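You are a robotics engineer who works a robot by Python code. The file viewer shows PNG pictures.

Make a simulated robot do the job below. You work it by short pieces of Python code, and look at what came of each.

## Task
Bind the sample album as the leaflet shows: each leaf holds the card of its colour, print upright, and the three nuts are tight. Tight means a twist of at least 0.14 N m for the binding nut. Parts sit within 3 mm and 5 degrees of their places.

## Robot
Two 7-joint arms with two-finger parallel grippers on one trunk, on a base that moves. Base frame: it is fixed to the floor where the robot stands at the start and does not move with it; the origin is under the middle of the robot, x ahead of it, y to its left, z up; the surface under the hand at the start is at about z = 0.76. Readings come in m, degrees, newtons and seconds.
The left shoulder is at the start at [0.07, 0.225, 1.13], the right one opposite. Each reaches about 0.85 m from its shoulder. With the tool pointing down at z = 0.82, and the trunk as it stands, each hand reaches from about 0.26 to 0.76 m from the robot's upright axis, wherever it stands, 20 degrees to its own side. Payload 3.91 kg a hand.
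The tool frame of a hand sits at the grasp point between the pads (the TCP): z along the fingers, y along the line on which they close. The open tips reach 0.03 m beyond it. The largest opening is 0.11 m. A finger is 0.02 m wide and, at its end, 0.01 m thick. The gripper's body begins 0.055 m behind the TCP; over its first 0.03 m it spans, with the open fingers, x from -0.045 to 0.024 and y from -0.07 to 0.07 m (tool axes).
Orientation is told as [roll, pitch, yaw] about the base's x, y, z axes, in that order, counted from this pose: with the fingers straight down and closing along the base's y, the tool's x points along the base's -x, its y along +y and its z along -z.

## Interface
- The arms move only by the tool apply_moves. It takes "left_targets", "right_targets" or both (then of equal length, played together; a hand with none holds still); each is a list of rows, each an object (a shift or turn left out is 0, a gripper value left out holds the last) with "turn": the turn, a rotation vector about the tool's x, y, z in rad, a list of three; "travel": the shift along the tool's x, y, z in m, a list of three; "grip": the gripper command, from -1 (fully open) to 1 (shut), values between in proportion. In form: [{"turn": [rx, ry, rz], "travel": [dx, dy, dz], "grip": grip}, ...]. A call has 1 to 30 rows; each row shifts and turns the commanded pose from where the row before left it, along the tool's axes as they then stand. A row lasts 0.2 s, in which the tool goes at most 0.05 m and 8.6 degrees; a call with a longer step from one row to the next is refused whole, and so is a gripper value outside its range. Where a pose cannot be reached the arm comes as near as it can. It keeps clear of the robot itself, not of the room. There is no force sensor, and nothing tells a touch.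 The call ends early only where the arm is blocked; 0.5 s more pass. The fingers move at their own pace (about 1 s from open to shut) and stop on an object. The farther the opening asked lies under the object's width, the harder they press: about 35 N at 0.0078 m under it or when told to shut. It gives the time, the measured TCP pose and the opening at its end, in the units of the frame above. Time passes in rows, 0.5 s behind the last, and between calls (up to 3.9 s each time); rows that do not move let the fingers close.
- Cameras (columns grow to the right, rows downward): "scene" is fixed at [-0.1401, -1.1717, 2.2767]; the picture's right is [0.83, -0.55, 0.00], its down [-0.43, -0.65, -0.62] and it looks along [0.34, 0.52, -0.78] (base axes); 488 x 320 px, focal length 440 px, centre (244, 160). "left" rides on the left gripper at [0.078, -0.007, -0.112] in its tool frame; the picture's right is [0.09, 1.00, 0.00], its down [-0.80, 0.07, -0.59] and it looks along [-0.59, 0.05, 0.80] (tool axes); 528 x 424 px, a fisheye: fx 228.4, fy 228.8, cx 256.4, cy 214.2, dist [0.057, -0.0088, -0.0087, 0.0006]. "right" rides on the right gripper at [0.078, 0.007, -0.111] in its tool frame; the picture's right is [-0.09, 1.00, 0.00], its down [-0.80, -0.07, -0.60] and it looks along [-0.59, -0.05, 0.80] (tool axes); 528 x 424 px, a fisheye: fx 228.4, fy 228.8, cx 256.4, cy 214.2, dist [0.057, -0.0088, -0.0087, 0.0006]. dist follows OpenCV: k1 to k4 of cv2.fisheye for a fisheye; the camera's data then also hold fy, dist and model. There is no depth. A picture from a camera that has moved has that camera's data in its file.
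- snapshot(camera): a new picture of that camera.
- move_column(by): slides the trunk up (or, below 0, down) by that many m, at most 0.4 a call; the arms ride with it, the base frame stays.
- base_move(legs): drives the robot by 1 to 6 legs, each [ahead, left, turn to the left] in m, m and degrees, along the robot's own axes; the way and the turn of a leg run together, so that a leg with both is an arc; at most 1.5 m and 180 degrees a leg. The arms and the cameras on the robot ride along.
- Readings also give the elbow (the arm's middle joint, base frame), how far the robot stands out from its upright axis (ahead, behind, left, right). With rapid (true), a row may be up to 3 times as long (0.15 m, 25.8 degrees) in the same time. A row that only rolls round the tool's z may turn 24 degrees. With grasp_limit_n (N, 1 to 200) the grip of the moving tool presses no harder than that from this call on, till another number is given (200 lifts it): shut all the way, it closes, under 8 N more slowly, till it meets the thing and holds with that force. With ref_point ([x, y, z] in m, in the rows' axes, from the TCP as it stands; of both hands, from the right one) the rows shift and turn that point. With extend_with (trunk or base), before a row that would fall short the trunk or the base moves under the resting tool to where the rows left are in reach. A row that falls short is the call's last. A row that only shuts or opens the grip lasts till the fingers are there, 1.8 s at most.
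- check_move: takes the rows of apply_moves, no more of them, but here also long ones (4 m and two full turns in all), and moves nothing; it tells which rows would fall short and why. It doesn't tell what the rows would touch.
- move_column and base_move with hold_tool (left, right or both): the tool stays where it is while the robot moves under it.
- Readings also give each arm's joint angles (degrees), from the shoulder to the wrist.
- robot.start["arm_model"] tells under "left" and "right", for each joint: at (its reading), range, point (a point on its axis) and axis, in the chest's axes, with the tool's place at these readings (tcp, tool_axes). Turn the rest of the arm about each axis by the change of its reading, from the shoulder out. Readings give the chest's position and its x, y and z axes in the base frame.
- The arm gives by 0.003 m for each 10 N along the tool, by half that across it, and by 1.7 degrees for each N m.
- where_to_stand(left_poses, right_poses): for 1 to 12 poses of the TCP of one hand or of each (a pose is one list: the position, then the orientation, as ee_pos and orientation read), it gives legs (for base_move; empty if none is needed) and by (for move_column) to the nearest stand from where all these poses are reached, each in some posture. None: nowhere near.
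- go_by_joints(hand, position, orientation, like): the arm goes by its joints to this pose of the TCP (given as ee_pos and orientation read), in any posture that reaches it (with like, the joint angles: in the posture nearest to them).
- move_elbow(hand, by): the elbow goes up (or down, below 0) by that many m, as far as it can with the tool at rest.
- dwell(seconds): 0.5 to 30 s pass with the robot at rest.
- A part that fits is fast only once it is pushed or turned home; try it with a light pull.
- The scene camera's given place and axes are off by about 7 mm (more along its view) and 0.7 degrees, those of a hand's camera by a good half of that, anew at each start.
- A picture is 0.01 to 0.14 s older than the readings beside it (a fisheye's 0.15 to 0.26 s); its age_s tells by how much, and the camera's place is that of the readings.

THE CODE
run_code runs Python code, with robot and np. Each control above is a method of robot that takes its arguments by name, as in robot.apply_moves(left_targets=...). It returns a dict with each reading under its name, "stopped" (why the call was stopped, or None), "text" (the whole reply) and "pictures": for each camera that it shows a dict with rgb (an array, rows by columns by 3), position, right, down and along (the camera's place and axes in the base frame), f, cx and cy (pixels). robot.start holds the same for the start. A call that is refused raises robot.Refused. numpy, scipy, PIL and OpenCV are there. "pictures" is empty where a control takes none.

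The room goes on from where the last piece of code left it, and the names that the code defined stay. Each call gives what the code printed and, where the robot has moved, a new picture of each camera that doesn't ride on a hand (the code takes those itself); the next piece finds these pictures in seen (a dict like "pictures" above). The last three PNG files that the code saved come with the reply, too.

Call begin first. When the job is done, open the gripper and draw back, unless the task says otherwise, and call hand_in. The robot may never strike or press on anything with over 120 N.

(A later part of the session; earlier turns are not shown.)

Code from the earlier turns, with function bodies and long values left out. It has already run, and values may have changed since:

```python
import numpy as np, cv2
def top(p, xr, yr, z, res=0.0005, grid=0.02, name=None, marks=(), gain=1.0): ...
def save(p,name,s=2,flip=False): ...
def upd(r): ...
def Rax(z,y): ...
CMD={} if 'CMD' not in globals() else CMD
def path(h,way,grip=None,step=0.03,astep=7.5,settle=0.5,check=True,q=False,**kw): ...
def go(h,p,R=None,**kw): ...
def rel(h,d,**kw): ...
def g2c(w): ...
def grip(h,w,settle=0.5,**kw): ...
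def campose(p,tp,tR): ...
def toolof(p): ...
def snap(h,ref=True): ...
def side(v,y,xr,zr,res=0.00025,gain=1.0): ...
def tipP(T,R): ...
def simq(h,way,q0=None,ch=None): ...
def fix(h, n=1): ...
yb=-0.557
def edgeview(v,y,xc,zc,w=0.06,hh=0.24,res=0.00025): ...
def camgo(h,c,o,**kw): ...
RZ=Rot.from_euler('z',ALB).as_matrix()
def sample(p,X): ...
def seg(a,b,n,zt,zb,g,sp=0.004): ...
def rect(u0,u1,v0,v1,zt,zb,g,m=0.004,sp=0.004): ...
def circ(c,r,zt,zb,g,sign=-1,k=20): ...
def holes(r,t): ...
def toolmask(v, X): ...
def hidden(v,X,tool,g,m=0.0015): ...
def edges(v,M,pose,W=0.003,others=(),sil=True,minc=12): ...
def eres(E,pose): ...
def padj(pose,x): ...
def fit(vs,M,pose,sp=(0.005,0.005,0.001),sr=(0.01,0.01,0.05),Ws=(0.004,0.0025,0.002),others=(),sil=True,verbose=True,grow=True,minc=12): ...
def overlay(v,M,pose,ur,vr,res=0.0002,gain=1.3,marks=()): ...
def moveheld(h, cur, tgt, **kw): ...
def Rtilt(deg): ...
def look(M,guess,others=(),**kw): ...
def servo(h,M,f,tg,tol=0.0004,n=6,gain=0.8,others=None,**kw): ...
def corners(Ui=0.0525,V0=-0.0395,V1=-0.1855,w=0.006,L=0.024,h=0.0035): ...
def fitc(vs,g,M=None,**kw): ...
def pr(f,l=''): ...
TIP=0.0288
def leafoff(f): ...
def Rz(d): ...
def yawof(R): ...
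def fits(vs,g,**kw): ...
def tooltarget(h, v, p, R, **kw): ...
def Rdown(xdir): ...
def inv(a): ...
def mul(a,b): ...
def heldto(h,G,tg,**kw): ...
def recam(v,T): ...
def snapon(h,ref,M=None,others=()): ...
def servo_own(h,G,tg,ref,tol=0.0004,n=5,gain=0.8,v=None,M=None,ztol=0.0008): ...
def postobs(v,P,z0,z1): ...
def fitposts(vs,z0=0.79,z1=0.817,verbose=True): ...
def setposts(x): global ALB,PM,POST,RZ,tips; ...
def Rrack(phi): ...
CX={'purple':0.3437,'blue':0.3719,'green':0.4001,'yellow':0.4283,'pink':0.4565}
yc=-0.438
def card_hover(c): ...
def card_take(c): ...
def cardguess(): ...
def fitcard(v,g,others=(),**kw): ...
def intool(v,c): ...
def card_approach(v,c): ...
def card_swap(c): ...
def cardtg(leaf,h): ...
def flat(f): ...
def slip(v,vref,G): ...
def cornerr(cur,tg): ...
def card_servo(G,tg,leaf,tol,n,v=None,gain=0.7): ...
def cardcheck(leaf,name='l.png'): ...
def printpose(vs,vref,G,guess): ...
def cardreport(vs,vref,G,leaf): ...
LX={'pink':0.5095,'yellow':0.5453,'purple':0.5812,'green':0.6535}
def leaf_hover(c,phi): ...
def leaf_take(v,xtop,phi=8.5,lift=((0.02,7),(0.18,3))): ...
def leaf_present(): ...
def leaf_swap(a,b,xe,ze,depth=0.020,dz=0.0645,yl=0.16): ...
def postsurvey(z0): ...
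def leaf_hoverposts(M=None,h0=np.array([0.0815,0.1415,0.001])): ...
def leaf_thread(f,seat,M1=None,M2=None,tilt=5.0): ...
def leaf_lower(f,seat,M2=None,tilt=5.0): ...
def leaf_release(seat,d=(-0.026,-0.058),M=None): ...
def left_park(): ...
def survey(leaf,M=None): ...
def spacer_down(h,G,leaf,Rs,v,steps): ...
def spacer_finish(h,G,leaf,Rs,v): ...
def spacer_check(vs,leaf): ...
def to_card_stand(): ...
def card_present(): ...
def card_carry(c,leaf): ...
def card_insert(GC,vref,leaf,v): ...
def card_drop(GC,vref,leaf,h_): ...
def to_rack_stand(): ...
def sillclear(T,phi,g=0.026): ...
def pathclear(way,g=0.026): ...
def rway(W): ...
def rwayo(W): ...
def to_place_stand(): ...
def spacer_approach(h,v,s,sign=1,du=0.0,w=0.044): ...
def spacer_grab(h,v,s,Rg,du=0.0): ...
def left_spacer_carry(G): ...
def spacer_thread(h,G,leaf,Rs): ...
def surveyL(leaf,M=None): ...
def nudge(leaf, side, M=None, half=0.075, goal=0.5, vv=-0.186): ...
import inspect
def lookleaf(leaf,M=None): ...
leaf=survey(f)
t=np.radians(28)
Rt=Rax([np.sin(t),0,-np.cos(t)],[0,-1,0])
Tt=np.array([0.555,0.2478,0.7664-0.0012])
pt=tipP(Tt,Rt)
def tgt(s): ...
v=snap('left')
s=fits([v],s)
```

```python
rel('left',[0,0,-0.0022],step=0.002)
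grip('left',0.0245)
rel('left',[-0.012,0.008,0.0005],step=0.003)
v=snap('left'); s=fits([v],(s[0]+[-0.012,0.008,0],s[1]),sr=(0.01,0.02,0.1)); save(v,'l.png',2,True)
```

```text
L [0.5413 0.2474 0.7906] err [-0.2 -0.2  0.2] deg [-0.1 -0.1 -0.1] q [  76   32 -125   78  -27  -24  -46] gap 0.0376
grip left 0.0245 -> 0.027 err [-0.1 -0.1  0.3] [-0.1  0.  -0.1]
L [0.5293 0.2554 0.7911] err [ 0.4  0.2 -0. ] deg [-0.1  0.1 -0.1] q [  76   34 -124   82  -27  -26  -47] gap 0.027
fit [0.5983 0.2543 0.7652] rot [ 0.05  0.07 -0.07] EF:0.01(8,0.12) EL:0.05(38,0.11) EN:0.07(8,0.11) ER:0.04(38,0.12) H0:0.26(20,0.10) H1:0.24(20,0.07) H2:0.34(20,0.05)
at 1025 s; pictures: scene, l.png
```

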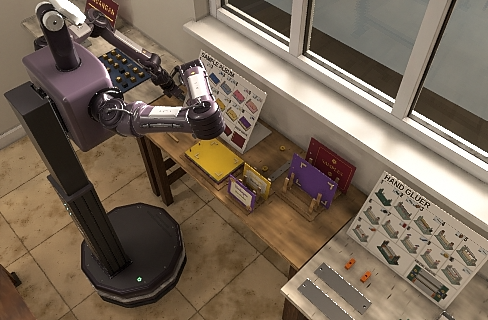

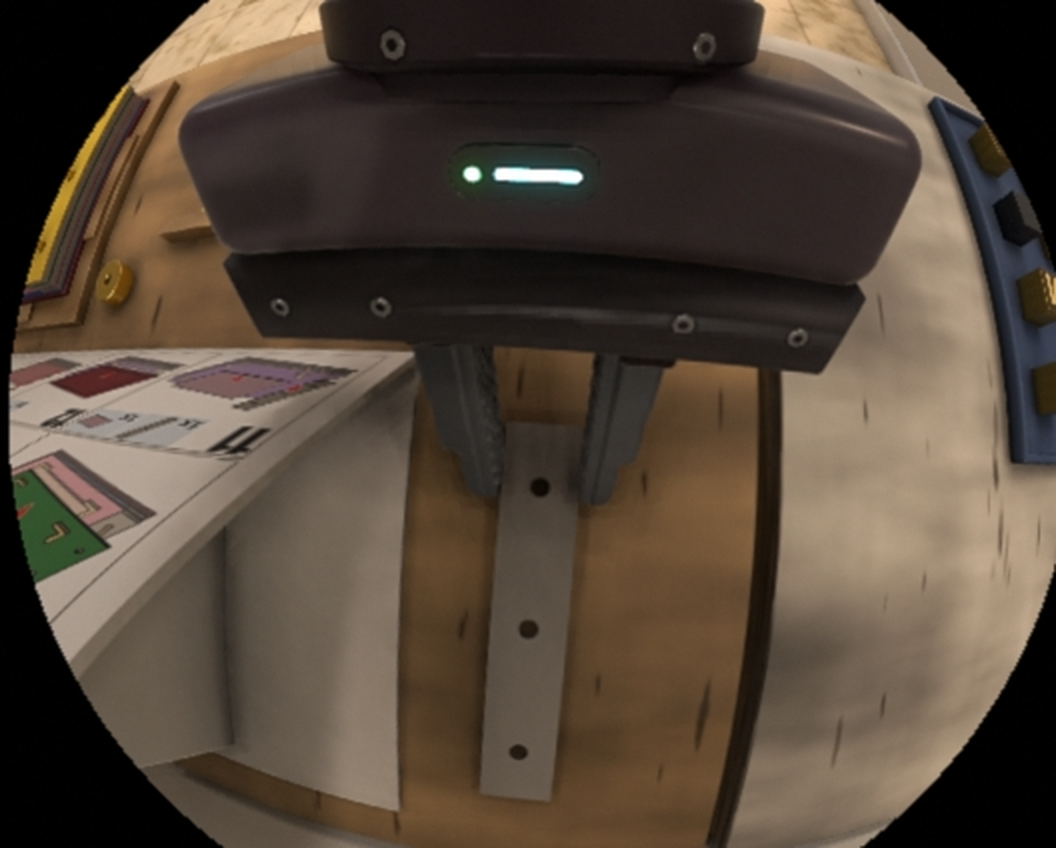

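```python
rel('left',[-0.022,0.034,0.0003],step=0.005)
grip('left',0.040)
rel('left',[-0.01,0,0.03],step=0.008)
v=snap('left'); s=fits([v],(s[0]+[-0.022,0.034,0],s[1]),sr=(0.01,0.01,0.1))
Rg=Rdown(s[1][:,0])
go('left',s[0]+[-0.025,0,TIP+0.045],Rg)
v=snap('left'); s=fits([v],s); save(v,'l.png',2,True)
```

```text
L [0.5073 0.2894 0.7914] err [1.  0.8 0.2] deg [-0.1  0.1  0. ] q [  75   42 -123   86  -24  -27  -53] gap 0.027
grip left 0.04 -> 0.04 err [0.6 0.7 0.5] [-0.1  0.1  0. ]
L [0.4973 0.2894 0.8214] err [-0.3 -0.4  0.1] deg [-0.1  0.1  0. ] q [  78   46 -122   93  -28  -29  -52] gap 0.04
fit [0.5766 0.2883 0.7648] rot [-0.   -0.03 -0.03] EF:0.00(8,0.05) EL:0.07(48,0.12) EN:-0.01(8,0.05) ER:0.05(48,0.13) H0:0.31(20,0.07) H1:0.32(20,0.05) H2:0.42(20,0.08)
L [0.5516 0.2883 0.8386] err [ 0.9 -1.6  1.4] deg [-0.  -0.1 -0.2] q [  81   24 -116   55  -60    9  -55] gap 0.04
fit [0.5775 0.2879 0.7655] rot [ 0.01 -0.08 -0.1 ] EF:0.09(8,0.06) EL:0.07(48,0.10) EN:0.06(8,0.38) ER:0.03(48,0.09) H0:0.32(20,0.06) H1:0.26(20,0.06) H2:0.42(20,0.07)
at 1032 s; pictures: scene, l.png
```

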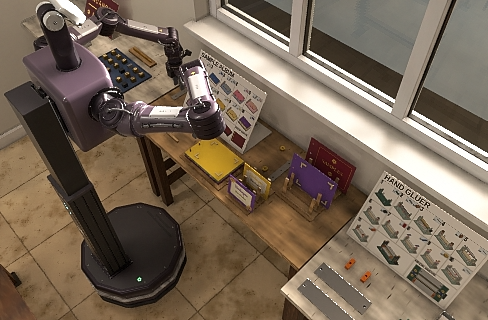

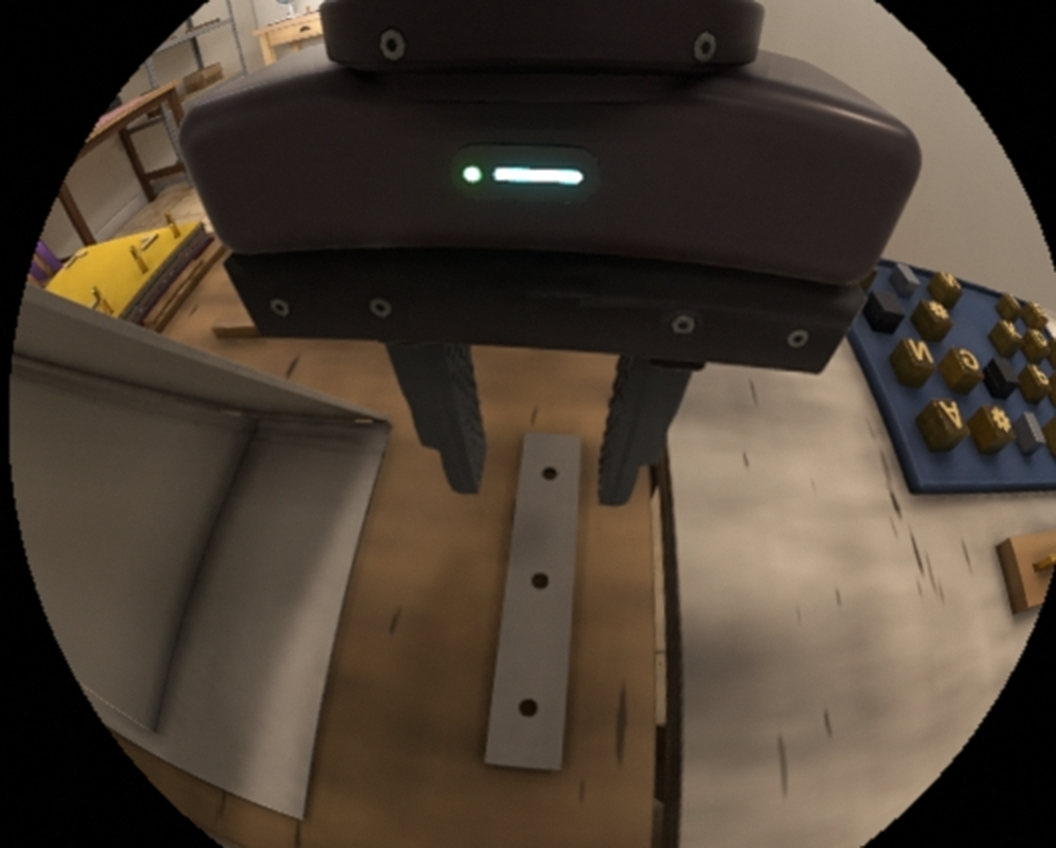

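```python
v,s,Rg=spacer_approach('left',v,s,1,-0.025,0.040)
G=spacer_grab('left',v,s,Rg,-0.025)
```

```text
L [0.5512 0.29   0.8133] err [-0.  -1.   0.8] deg [ 0.1  0.2 -0.1] q [  78   22 -117   49  -58   11  -56] gap 0.04
fit [0.5773 0.2891 0.7653] rot [ 0.01 -0.15 -0.01] EF:0.05(8,0.06) EL:0.01(48,0.10) EN:0.04(8,0.19) ER:0.03(48,0.09) H0:0.29(20,0.05) H1:0.24(20,0.04) H2:0.38(20,0.14)
spacer in tool [25.05 -0.14 49.42] moved [-0.2  1.2 -0.2]
L [0.5511 0.2904 0.7965] err [ 1.2 -0.7  0.6] deg [0.1 0.2 0. ] q [  75   20 -118   46  -56   11  -57] gap 0.04
fit [0.578  0.2887 0.7655] rot [ 0.01 -0.01 -0.05] EF:0.03(8,0.07) EL:0.02(48,0.09) EN:0.19(8,0.17) ER:0.02(48,0.09) H0:0.25(20,0.06) H1:0.28(20,0.05) H2:0.37(20,0.10)
spacer in tool [25.36  0.39 32.34] moved [ 0.7 -0.4  0.2]
L [0.5514 0.2899 0.7895] err [ 0.6 -0.2  0.8] deg [0.  0.2 0. ] q [  74   20 -118   45  -55   11  -58] gap 0.04
grip left 0.0235 -> 0.0275 err [ 0.7 -0.7  0.9] [0.1 0.3 0. ]
L [0.5514 0.2899 0.8195] err [0.6 1.  0.7] deg [0.1 0.3 0. ] q [  78   23 -117   51  -58   10  -56] gap 0.0275
fit [0.5774 0.2894 0.7964] rot [-0.25  0.19  0.02] EF:0.02(8,0.02) EL:0.03(28,0.09) ER:0.06(34,0.06) H0:0.19(20,0.04) H1:0.16(20,0.03) H2:0.12(20,0.12)
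in tool [25.7   0.22 24.84] [-0.2  -0.01 -0.02]
at 1042 s; pictures: scene, l.png
```

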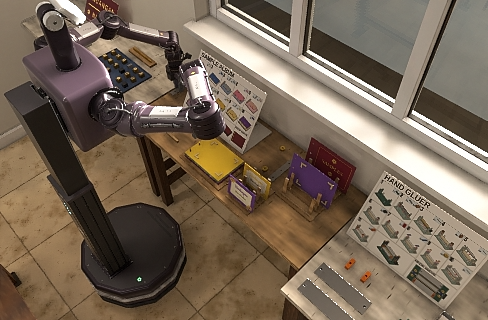

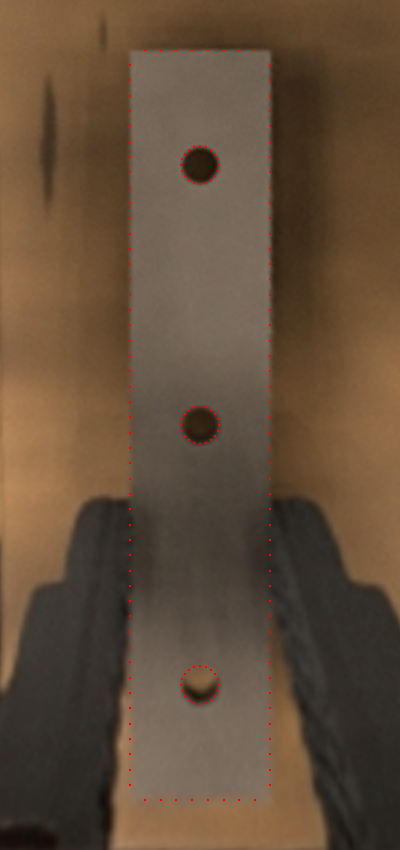

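```python
left_spacer_carry(G)
v,G=spacer_thread('left',G,leaf,RZ)
```

```text
L [0.36 0.26 0.93] err [-1.9 -1.5 -0.8] deg [0.1 0.3 0. ] q [  90   52 -112  116  -70  -10  -28] gap 0.0275
base [-0.0504 -0.2699  0.1   ] chest [-0.0439 -0.2685  1.3037]
chest [-0.0427 -0.2694  1.3201]
L [ 0.3654 -0.062   0.9048] err [-1.5 -0.8 -0.6] deg [ 0.2 -0.   0.1] q [  85   47 -113  107  -65  -12  -32] gap 0.0275
L [ 0.3654 -0.062   0.8608] err [-1.5  0.8 -1.4] deg [ 0.2 -0.   0.1] q [  80   44 -116  101  -59  -14  -35] gap 0.0275
fit [ 0.3892 -0.0611  0.8357] rot [0.16 0.08 0.6 ] EF:0.04(8,0.05) EL:0.05(28,0.09) ER:0.07(34,0.06) H0:0.22(20,0.08) H1:0.19(20,0.06) H2:0.08(20,0.11)
[25.73  0.27 24.84]
  off [-0.54 -0.17  0.1 ] [-0.27 -0.18  0.03] dleaf [-0.1  0.1 -0.6] err [-0.7  0.9  1. ]
  off [-0.12  0.44 -0.37] [0.17 0.22 0.05] dleaf [ 0.1  0.7 -0.7] err [-1.3  0.7 -0.1]
0.8285 slip [-0.   -0.01  0.47] [-0.   -0.07  0.04]
  off [ 0.15 -0.04  0.21] [-0.16 -0.01  0.03] dleaf [-0.3  0.4 -0.6] err [-0.5 -0.4  0.7]
0.8245 slip [ 0.   -0.17 -0.64] [ 0.   -0.28  0.07]
  off [ 0.12 -0.65 -0.03] [-0.19  0.01  0.01] dleaf [ 0.   0.1 -0.2] err [-1.   0.4 -0.2]
0.82 slip [-0.   -0.03  0.17] [-0.   -0.22  0.04]
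  off [0.52 0.19 0.17] [-0.17 -0.07  0.02] dleaf [-0.1  0.5 -0.5] err [-1.7 -0.2  1. ]
0.814 slip [ 0.   -0.08 -0.37] [ 0.   -0.24  0.01]
L [ 0.3669 -0.0623  0.8392] err [-1.7 -0.2  1. ] deg [-0.3 -0.   0.2] q [  78   43 -116   98  -56  -14  -37] gap 0.0275
at 1059 s; pictures: scene, l.png
```

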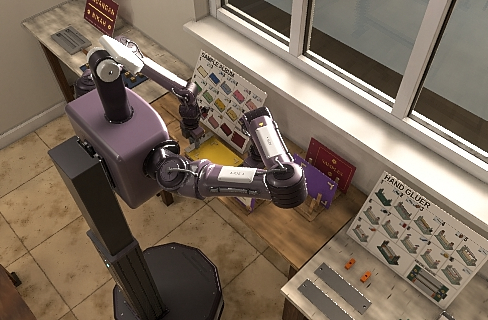

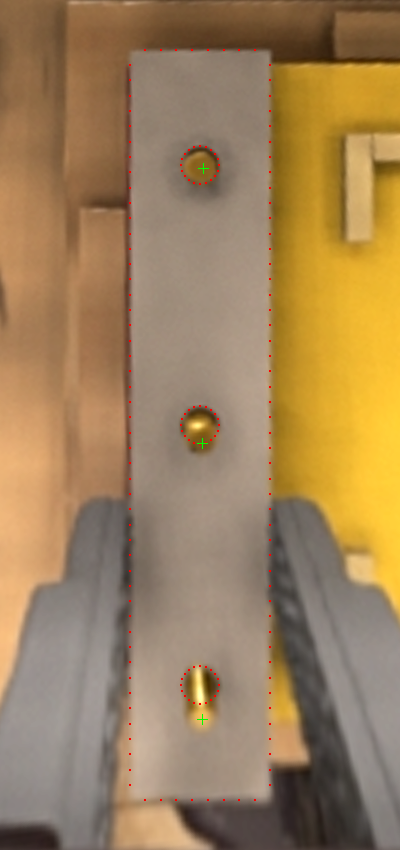

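```python
spacer_finish('left',G,leaf,RZ,v)
leaf,vs=surveyL(leaf)
save(vs[0],'l.png',2,True)
print(CX)
```

```text
off [-0.06 -0.41 -0.25] [0.55 0.01 0.08] dleaf [0.2 0.5 0. ] err [-1.3 -0.  -0.7]
0.8051674717264361 slip [-0.    0.06  1.22] [-0.   -0.12 -0.03]
  off [ 0.61  0.02 -0.04] [-0.11  0.08 -0.36] dleaf [-0.1  1.2 -0.4] err [-0.2 -1.1 -1.1]
0.8001902121720011 slip [-0.    0.13  1.85] [-0.   -1.14  0.17]
L [ 0.3666 -0.062   0.8255] err [-0.2 -1.1 -1.1] deg [ 0.1  0.  -0.1] q [  76   42 -117   96  -55  -14  -38] gap 0.0274
grip left 0.038 -> 0.0381 err [-0.5 -1.5 -0.7] [ 0.1  0.  -0.1]
L [ 0.3666 -0.062   0.8955] err [-0.6 -1.6  0.2] deg [ 0.1  0.  -0.1] q [  84   46 -114  105  -64  -12  -33] gap 0.0381
grip left 0.11 -> 0.1098 err [-0.8 -1.4  0.7] [-0.1  0.2 -0.1]
24 20 17 7 posts [ 0.391  -0.0615] yaw 0.57 res [-0.38  0.08  0.46 -0.14 -0.26  0.1   0.62  0.73  0.93]
moved [-0.0273  0.4239]
  holes [ 0.6 -0.6] centre [ 1.1 -0.6] free [ 1.8 -0.6] z 0.7947 rot [-0.09 -0.12  0.34]
{'purple': 0.3437, 'blue': 0.3719, 'green': 0.4001, 'yellow': 0.4283, 'pink': 0.4565}
at 1077 s; pictures: scene, l.png
```

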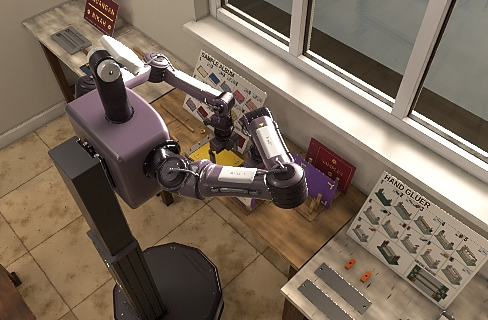

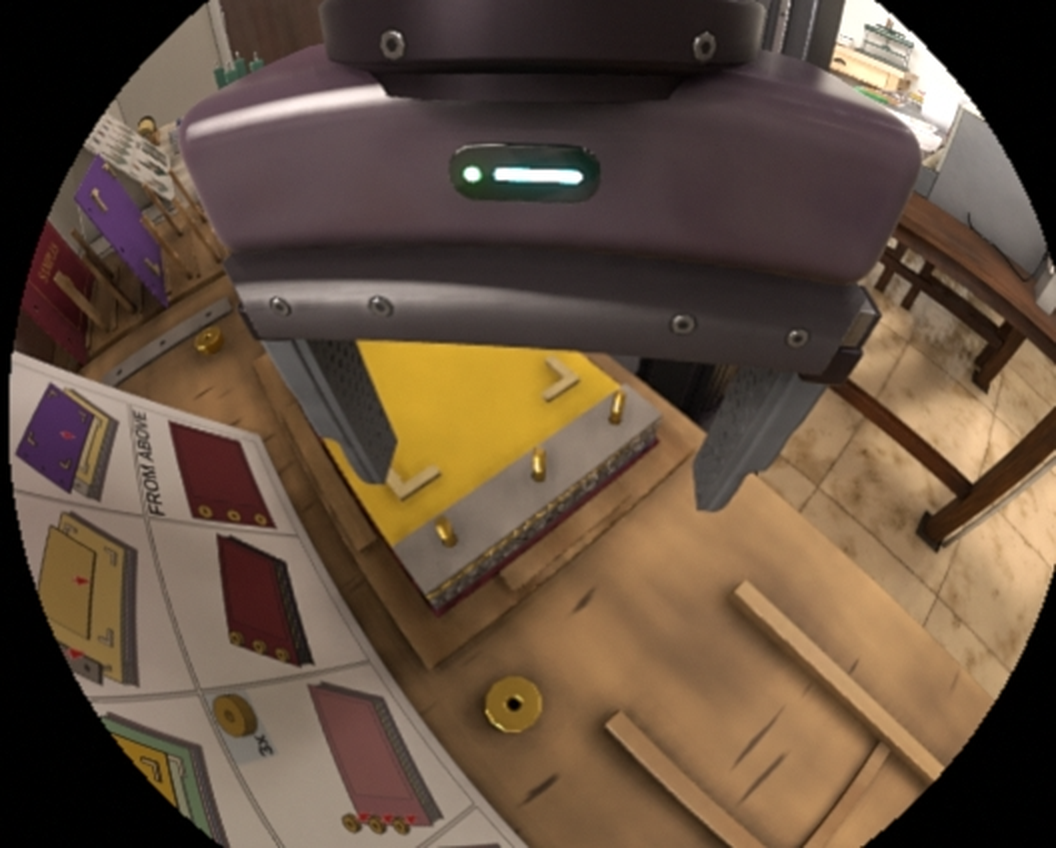

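```python
path('left',[([0.36,-0.10,0.98],[0,0,-130]),([0.32,0.0,1.08],[0,0,-170])])
print(CMD['right'],yc)
v=card_hover('yellow')
```

```text
L [0.32 0.   1.08] err [-1.3  0.1 -0.6] deg [-0.2  0.3  0.2] q [ 124   66 -122  129  -81    9  -20] gap 0.1098
(array([ 0.3242, -0.5074,  1.0694]), array([[ 0.0017, -1.    ,  0.    ],
       [-1.    , -0.0017,  0.    ],
       [ 0.    ,  0.    , -1.    ]])) -0.438
R [ 0.4356 -0.4379  0.9114] err [ 0.2  0.7 -0.7] deg [ 0.  -0.  -0.1] q [  94   26 -126   83  -62   16   57] gap 0.0156
[ 0.4299 -0.4369  0.8826] 0.0156
at 1085 s; pictures: scene, l.png, r.png
```

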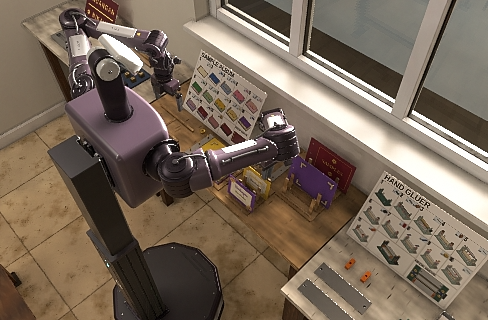

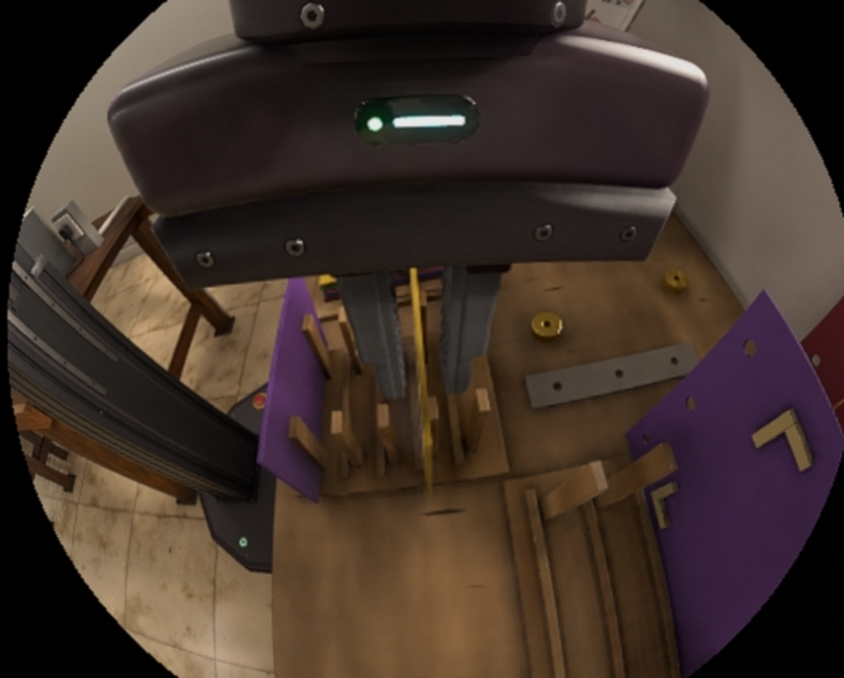

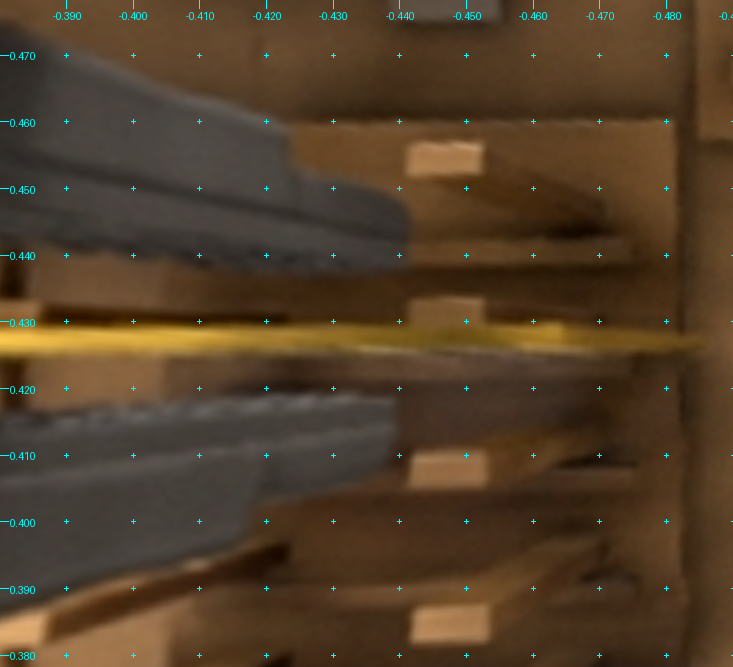

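```python
card_take('yellow')
vfull,cf=card_present()
```

```text
R [ 0.4304 -0.438   0.8818] err [ 1.2 -0.2  0.6] deg [ 0.  -0.  -0.1] q [  90   25 -126   80  -60   14   56] gap 0.0156
grip right 0.0 -> 0.0021 err [ 0.  -1.2 -0.6] [-0.1  0.1 -0. ]
R [ 0.4461 -0.4378  0.9982] err [-1.7 -1.6  1.2] deg [ 0. -0. -0.] q [ 104   30 -122   90  -70   19   58] gap 0.0021
R [ 0.31 -0.31  0.96] err [ 0.2  0.1 -0.6] deg [-0.1 -0.2 -0.1] q [  45   58 -110  106   29   32  136] gap 0.0021
L [ 0.3681 -0.2616  1.028 ] err [-0.3 -0.3 -0.7] deg [ 0.3 -0.1 -0.1] q [ 106   12 -113  103  -68   10  -15] gap 0.1098
fit [ 0.37   -0.2633  0.9639] rot [   0.27    0.   -105.41] EF:0.06(35,0.09) EL:0.06(33,0.09) EN:0.06(46,0.11) ER:0.04(33,0.20)
  in tool [ 2.34  0.73 63.09] [-0.14  0.14  0.23]
at 1101 s; pictures: scene, l.png
```

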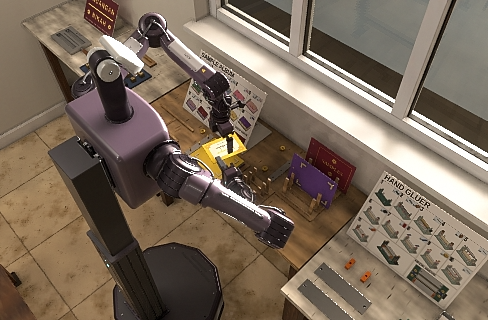

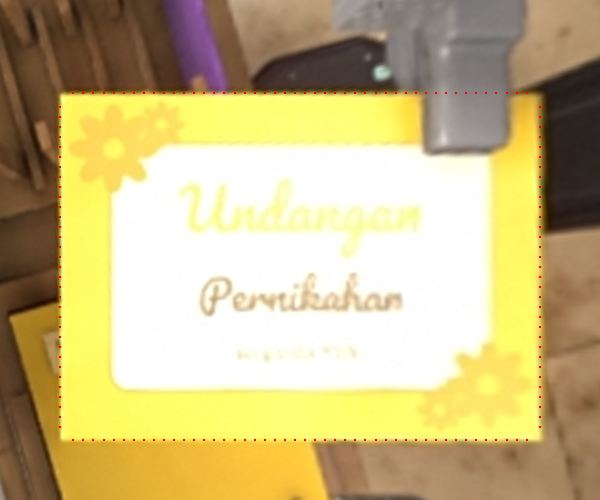

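```python
v,c=card_approach(vfull,cf)
GC,vref,v=card_carry(c,leaf)
save(v,'l.png',2,True)
```

```text
in tool [ 0.99 -0.85 37.15] [ 0.65 -0.09  0.2 ]
  in tool [-0.46  0.54 28.71] [ 0.35  0.08 -0.26]
  in tool [ 0.15  0.81 24.93] [ 0.14 -0.06  0.25]
grip left 0.099 -> 0.1031 err [-0.2 -0.6  0.2] [-0.  -0.3  0.1]
  in tool [-0.3   0.46 24.42] [0.2  0.03 0.29]
grip right 0.02 -> 0.0197 err [-1.5 -0.3  1.6] [ 0.3 -0.2 -0. ]
R [ 0.2944 -0.3679  0.96  ] err [-0.1 -0.  -0.6] deg [ 0.2 -0.3 -0. ] q [  45   65 -112  106   30   40  137] gap 0.0197
fit [ 0.3698 -0.2638  0.9646] rot [   1.51    0.72 -105.45] EF:-0.01(29,0.09) EL:-0.01(33,0.07) EN:-0.04(31,0.09)
  in tool [-0.33  0.54 24.49] [0.48 0.15 0.3 ]
by print 7 0.02822587232459739
  in tool [-0.36  0.24 24.44] [-0.32  0.01  0.3 ]
L [ 0.3926 -0.1737  0.8892] err [-2.1  1.2 -1.6] deg [ 0.2 -0.2 -0.1] q [  82   26 -112   94  -64  -10   68] gap 0.1031
  holes [ 0.8 -0.8] centre [ 1.4 -0.8] free [ 2.  -0.8] z 0.7946 rot [ 0.   -0.    0.34]
L [ 0.3926 -0.1737  0.8322] err [-0.6 -0.2  0.3] deg [ 0.2 -0.  -0.1] q [  76   23 -114   86  -59  -12   64] gap 0.1031
slip [ 0.04 -0.01 -0.06  0.02 -0.02 -0.07]
  in tool [-0.77  0.87 24.63] [0.85 0.2  0.29]
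at 1120 s; pictures: scene, r.png, l.png
```

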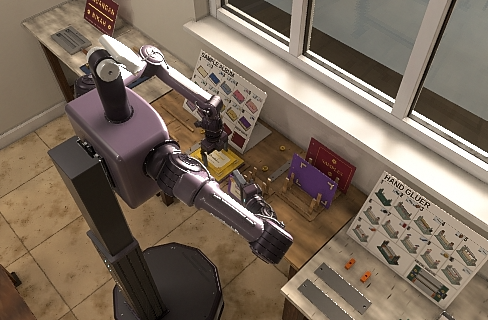

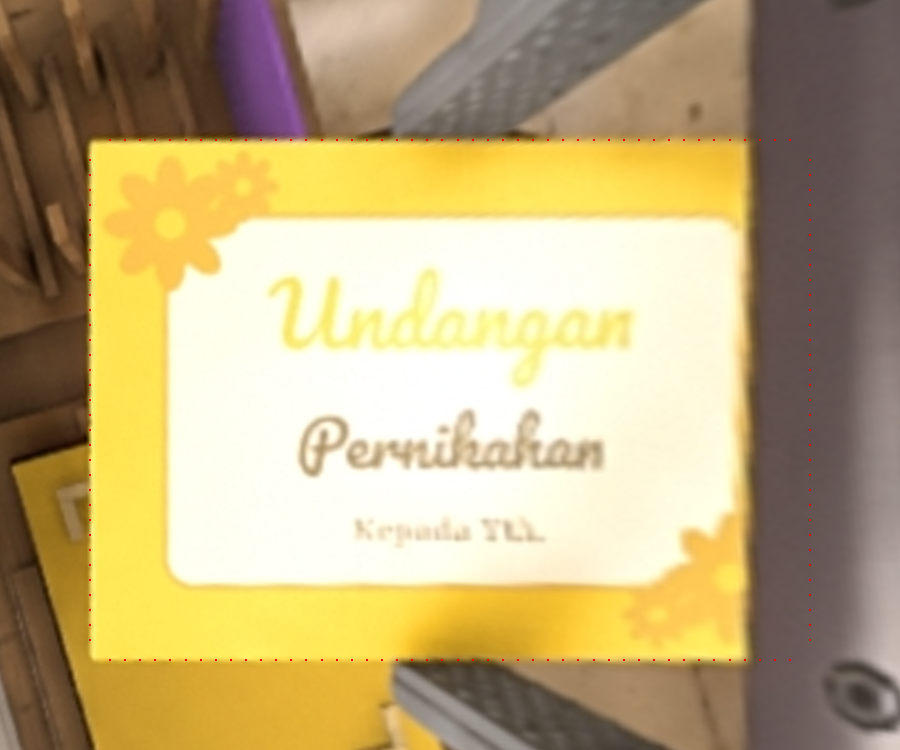

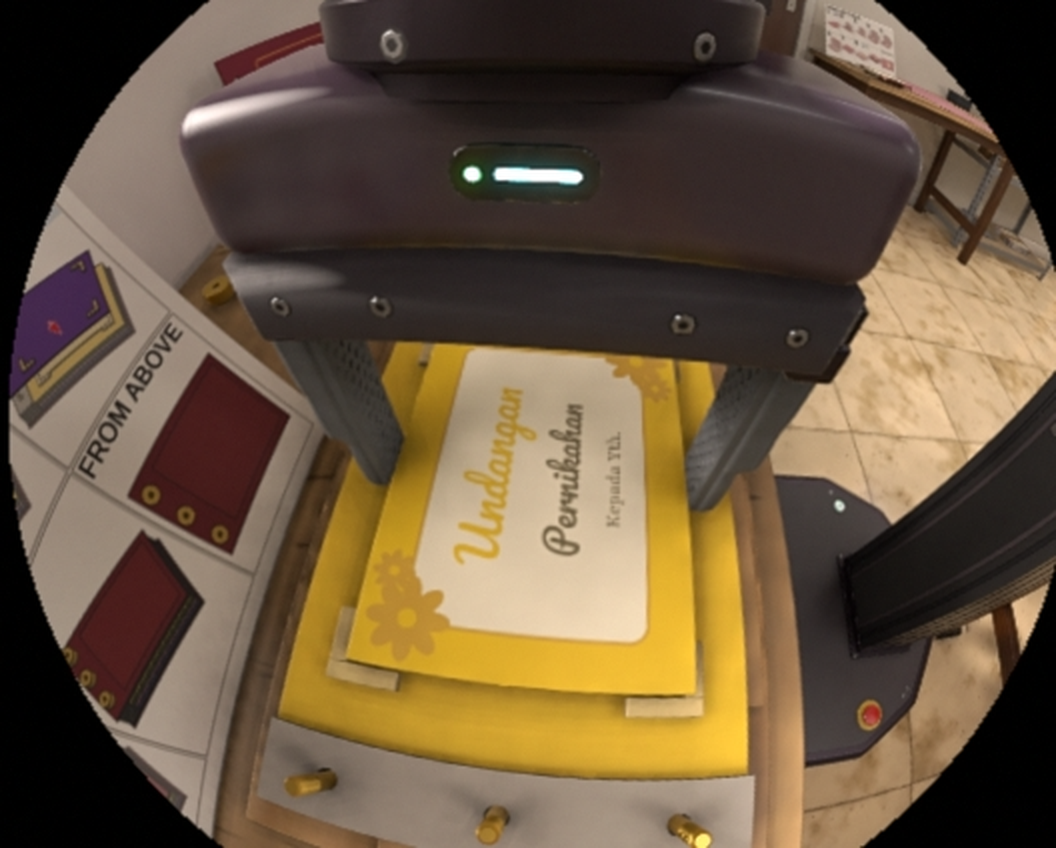

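```python
v,h_,sl=card_insert(GC,vref,leaf,v); print(h_,sl.ravel())
```

```text
off [-2.51  0.56  2.59] [ 0.17 -0.02 -0.15] worst 2.70 err [-0.6 -0.2  0.3]
  off [-0.37 -0.59  0.67] [ 0.15 -0.05 -0.13] worst 0.71 err [-2.1 -0.5  0.2]
  off [0.61 0.03 0.01] [ 0.19 -0.07 -0.14] worst 0.79 err [-1.3 -1.6 -0.5]
  off [ 0.2  -0.92  0.28] [-0.18  0.45  0.41] worst 1.30 err [-1.8 -0.9  0.3]
  off [-0.17 -0.36 -0.28] [-0.1  -0.24 -0.13] worst 0.48 err [-2.3 -0.5 -1.9]
  off [-0.17 -0.36  2.52] [-0.1  -0.24 -0.13] worst 0.48 err [-2.3 -0.5 -1.9]
  off [-0.46  0.11  0.05] [-0.06 -0.27 -0.12] worst 0.61 err [-2.5 -0.5 -0.2]
slip [ 0.04  0.   -0.06  0.01 -0.02 -0.09]
0.006054237570718435 [ 0.04  0.   -0.06  0.01 -0.02 -0.09]
at 1126 s; pictures: scene, l.png
```

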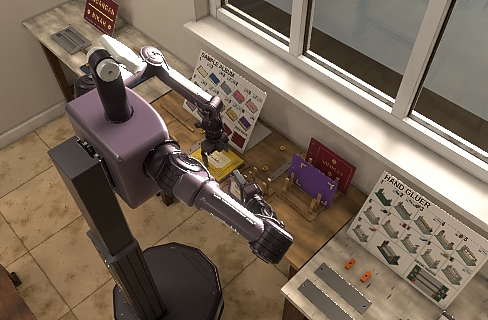

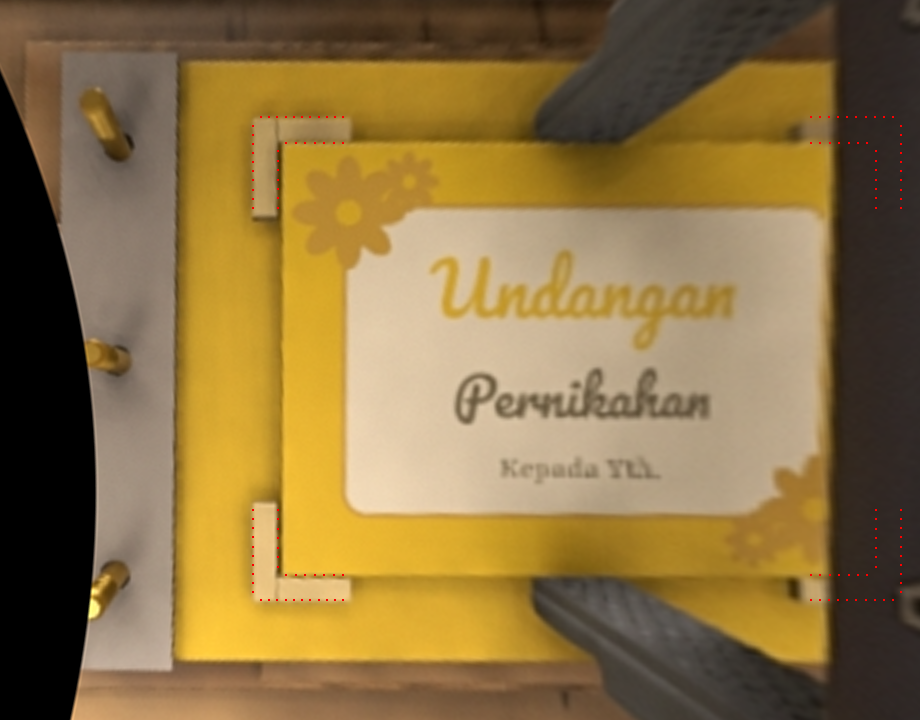

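```python
l2=card_drop(GC,vref,leaf,max(h_,0.0047))
```

```text
L [ 0.395  -0.1731  0.8247] err [-1.8 -0.8 -0.5] deg [-0.  -0.2 -0.2] q [  75   22 -115   84  -58  -12   63] gap 0.1031
[ 0.05  0.01 -0.05  0.    0.02 -0.11] [-0.1423 -0.1257  4.9024]
grip left 0.11 -> 0.1097 err [-2.2 -0.5 -0.7] [-0.   0.  -0.1]
  holes [ 0.1 -1. ] centre [-0.2 -1. ] free [-0.5 -1. ] z 0.7943 rot [ 0.07  0.01 -0.15]
card in pocket: mm [ 0.12 -0.05  3.33] deg [-0.16 -0.66  0.21] 8 0.04
card in pocket: mm [ 0.19 -0.    3.36] deg [ 0.3  -0.02  0.16] 8 0.04
at 1134 s; pictures: scene, l.png
```

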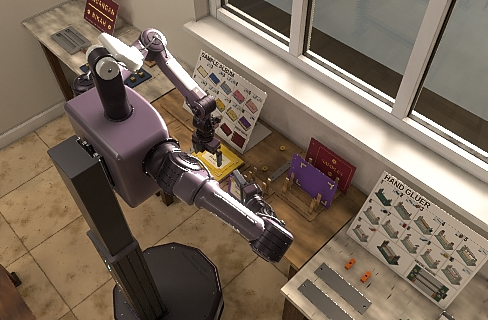

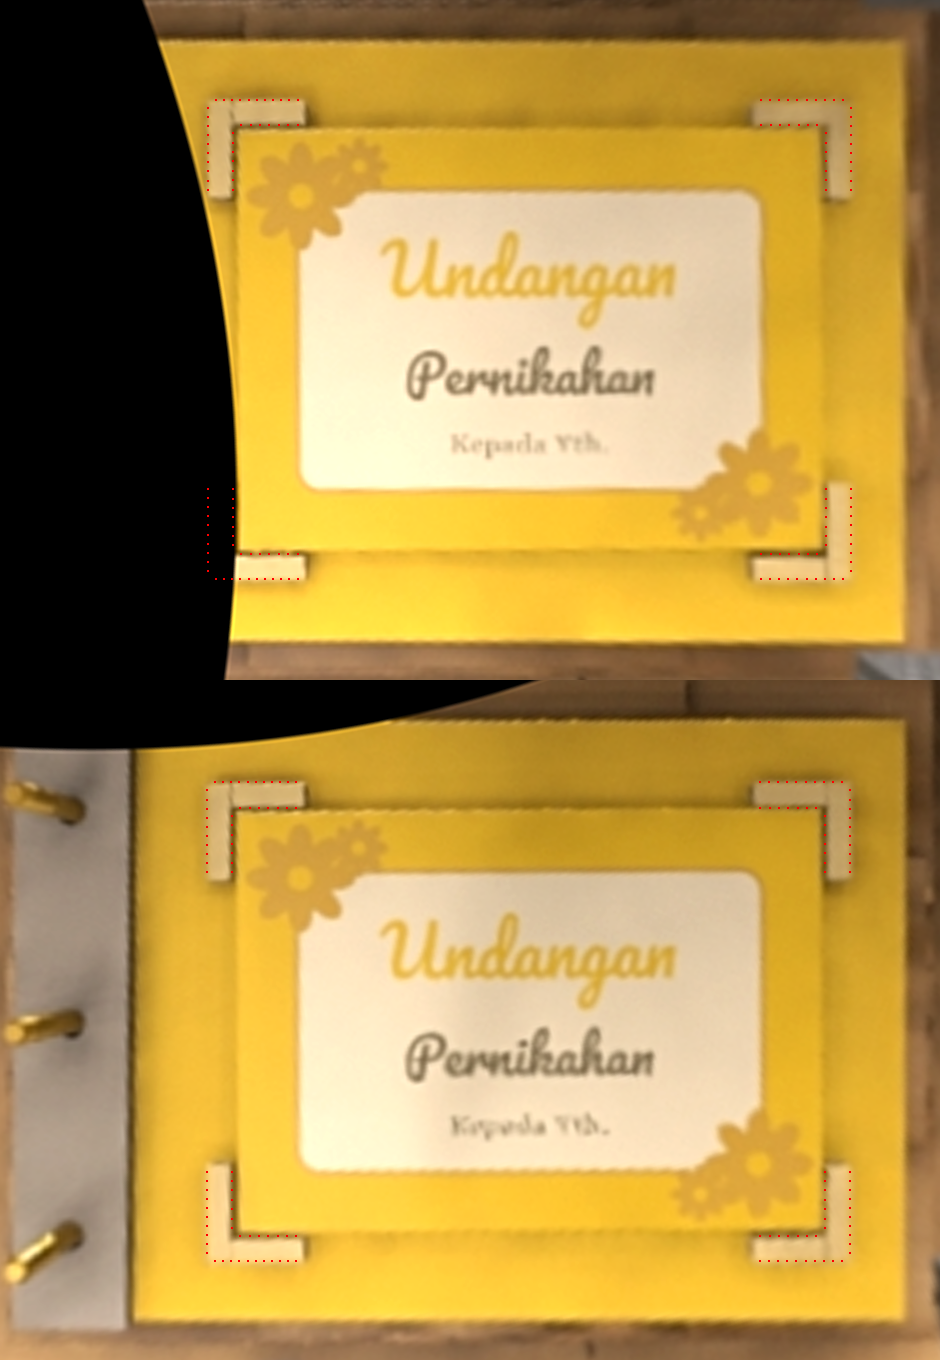

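```python
leaf=flat(l2); print(leaf[0])
to_rack_stand()
print(LX)
```

```text
[ 0.3911 -0.0624  0.7943]
L [ 0.28 -0.09  1.07] err [-2.1 -1.  -0.6] deg [-0.3  0.1 -0.2] q [  70   87 -116  116    3   61   46] gap 0.0302
R [ 0.37 -0.49  1.06] err [-1.7 -2.1  0.1] deg [-0.1 -0.  -0.2] q [ 108   54 -111  119  -80    6   63] gap 0.0258
base [-0.0165 -0.3291  0.1   ] chest [-0.0128 -0.3296  1.321 ]
chest [-0.0138 -0.3292  1.2904]
{'pink': 0.5095, 'yellow': 0.5453, 'purple': 0.5812, 'green': 0.6535}
at 1150 s; pictures: scene
```

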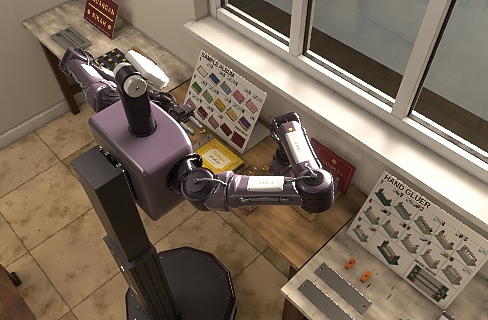

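```python
print(yb)
for phi in (8.5,7,6):
    pathclear([(0.551,0.967,phi),(0.583,0.93,phi),(0.5557+0.131*np.sin(np.radians(phi)),0.898,phi),(0.5567+0.131*np.sin(np.radians(5)),0.918,5),(0.5567+0.131*np.sin(np.radians(1)),1.079,1)])
v=leaf_hover('purple',7)
```

```text
-0.557
(0.583, 0.93, 8.5) clear mm 18.8
(np.float64(0.575063032857979), 0.898, 8.5) clear mm 18.8
(np.float64(0.5681174022999432), 0.918, 5) clear mm 29.9
(np.float64(0.5589862652432841), 1.079, 1) clear mm 41.6
(0.583, 0.93, 7) clear mm 22.1
(np.float64(0.5716648839860743), 0.898, 7) clear mm 22.1
(np.float64(0.5681174022999432), 0.918, 5) clear mm 38.4
(np.float64(0.5589862652432841), 1.079, 1) clear mm 41.6
(0.583, 0.93, 6) clear mm 24.3
(np.float64(0.5693932286880625), 0.898, 6) clear mm 24.3
(np.float64(0.5681174022999432), 0.918, 5) clear mm 41.6
(np.float64(0.5589862652432841), 1.079, 1) clear mm 41.6
R [ 0.5864 -0.5569  0.9597] err [ 1.2 -0.1  0.3] deg [ 0.1 -0.2  0.2] q [  98   18 -127   52  -71   31   34] gap 0.0218
[ 0.5835 -0.5569  0.9321] 0.0218
at 1153 s; pictures: scene, l.png, r.png
```

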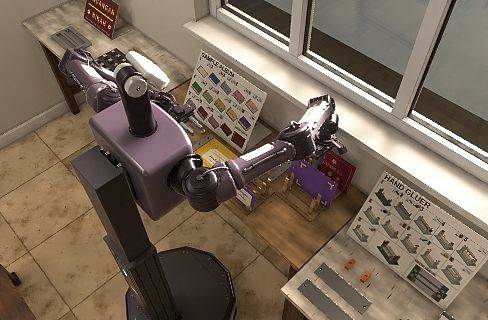

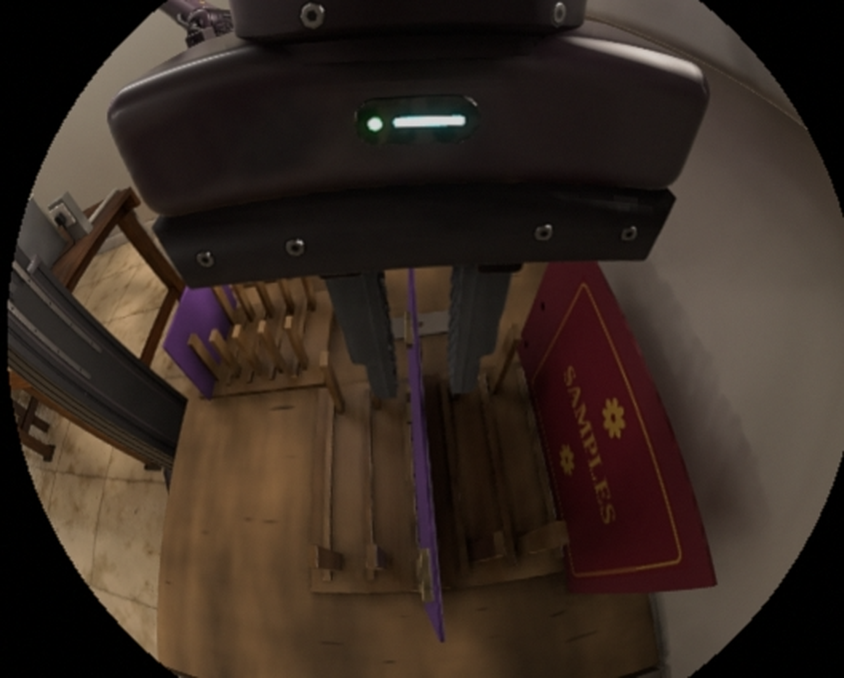

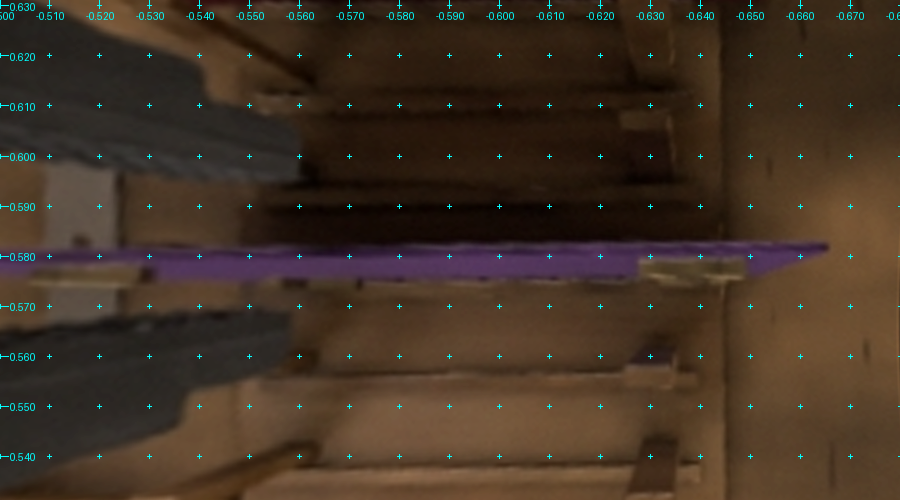

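```python
leaf_take(v,0.5812,8,((0.02,6),(0.18,1.5)))
a,b=leaf_present()
```

```text
R [ 0.5776 -0.5568  0.9264] err [1.2 1.4 0.8] deg [ 0.  -0.4  0.4] q [  94   17 -127   51  -69   29   35] gap 0.0218
grip right 0.0 -> 0.0013 err [ 1.  -1.   0.7] [0.  0.1 0.1]
R [ 0.5604 -0.557   1.1079] err [-0.5 -0.5 -0.6] deg [-0.1  0.1  0.1] q [ 120   27 -128   75  -76   32   42] gap 0.0013
R [ 0.32 -0.42  1.08] err [ 1.9 -0.2  1.5] deg [-0.  -0.   0.3] q [  86   79 -128  125   10   46   56] gap 0.0013
L [ 0.32  -0.2    1.037] err [-2.1  0.7  1.4] deg [ 0.2 -0.3  0.3] q [  71   81 -117  119    7   53   49] gap 0.0302
[ 0.3176 -0.2009  1.038 ] [ 0.3222 -0.4211  1.0802] [ 0.0264 -0.0598  0.3079]
at 1168 s; pictures: scene, l.png
```

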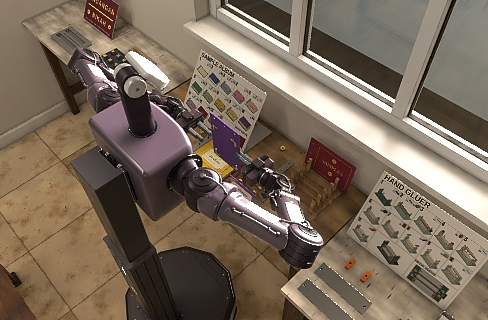

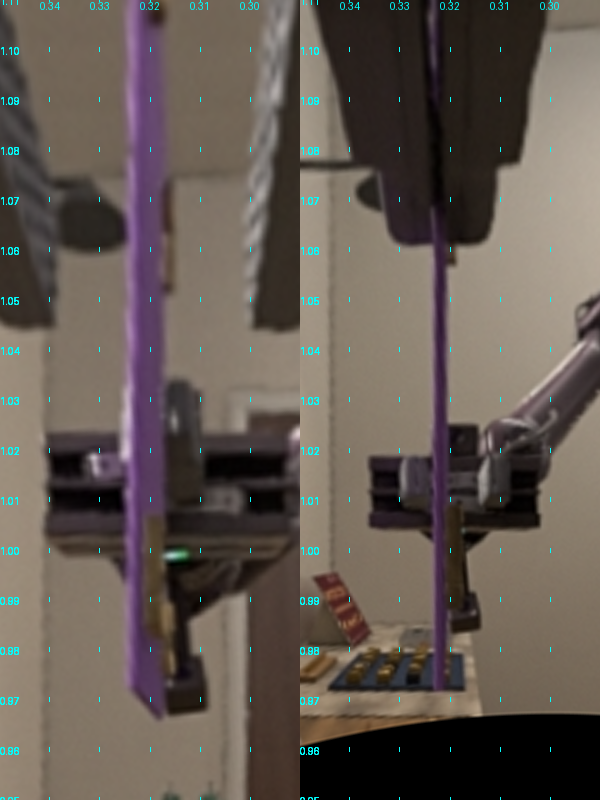

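```python
leaf_swap(a,b,0.3235,0.972)
to_place_stand()
v,f=leaf_hoverposts()
```

```text
yaw -0.5111908201171904
L [ 0.3259 -0.2502  1.0354] err [-0.2  0.7 -0.9] deg [-0.2  0.   0.2] q [  68   73 -115  119   10   46   51] gap 0.0302
grip left 0.0 -> 0.001 err [-1.9 -0.3 -0.5] [-0.  -0.1  0.1]
grip right 0.025 -> 0.025 err [ 1.7 -0.5  0. ] [ 0.  -0.1  0. ]
R [ 0.32 -0.49  1.08] err [ 2.  -0.6  0.8] deg [ 0.   0.1 -0.1] q [  87   89 -126  122    1   58   52] gap 0.025
R [ 0.42 -0.56  1.04] err [1.2 0.2 0.2] deg [ 0.2 -0.1 -0. ] q [ 116   51 -118  114  -76   11    0] gap 0.1101
base [-0.0663 -0.2122 -0.3   ] chest [-0.0642 -0.2102  1.2868]
chest [-0.0631 -0.2086  1.2467]
L [ 0.307 -0.203  0.85 ] err [-1.   0.6  1.4] deg [-0.1  0.1  0. ] q [-14  10 -65  91  68  13  99] gap 0.001
R [ 0.3354 -0.12    0.9085] err [-0.5 -0.1  0.8] deg [ 0.1  0.1 -0.1] q [ 100   -7 -114   87  -65   11   34] gap 0.1101
fit [ 0.3893 -0.0613  0.8535] rot [-0.24  0.03  0.14] EF:-0.18(26,0.09) EL:-0.22(28,0.10) EN:-0.20(46,0.08) ER:-0.19(20,0.09) H0:0.03(20,0.29) H1:0.12(20,0.27) H2:0.09(20,0.14)
at 1194 s; pictures: scene, l.png, r.png
```

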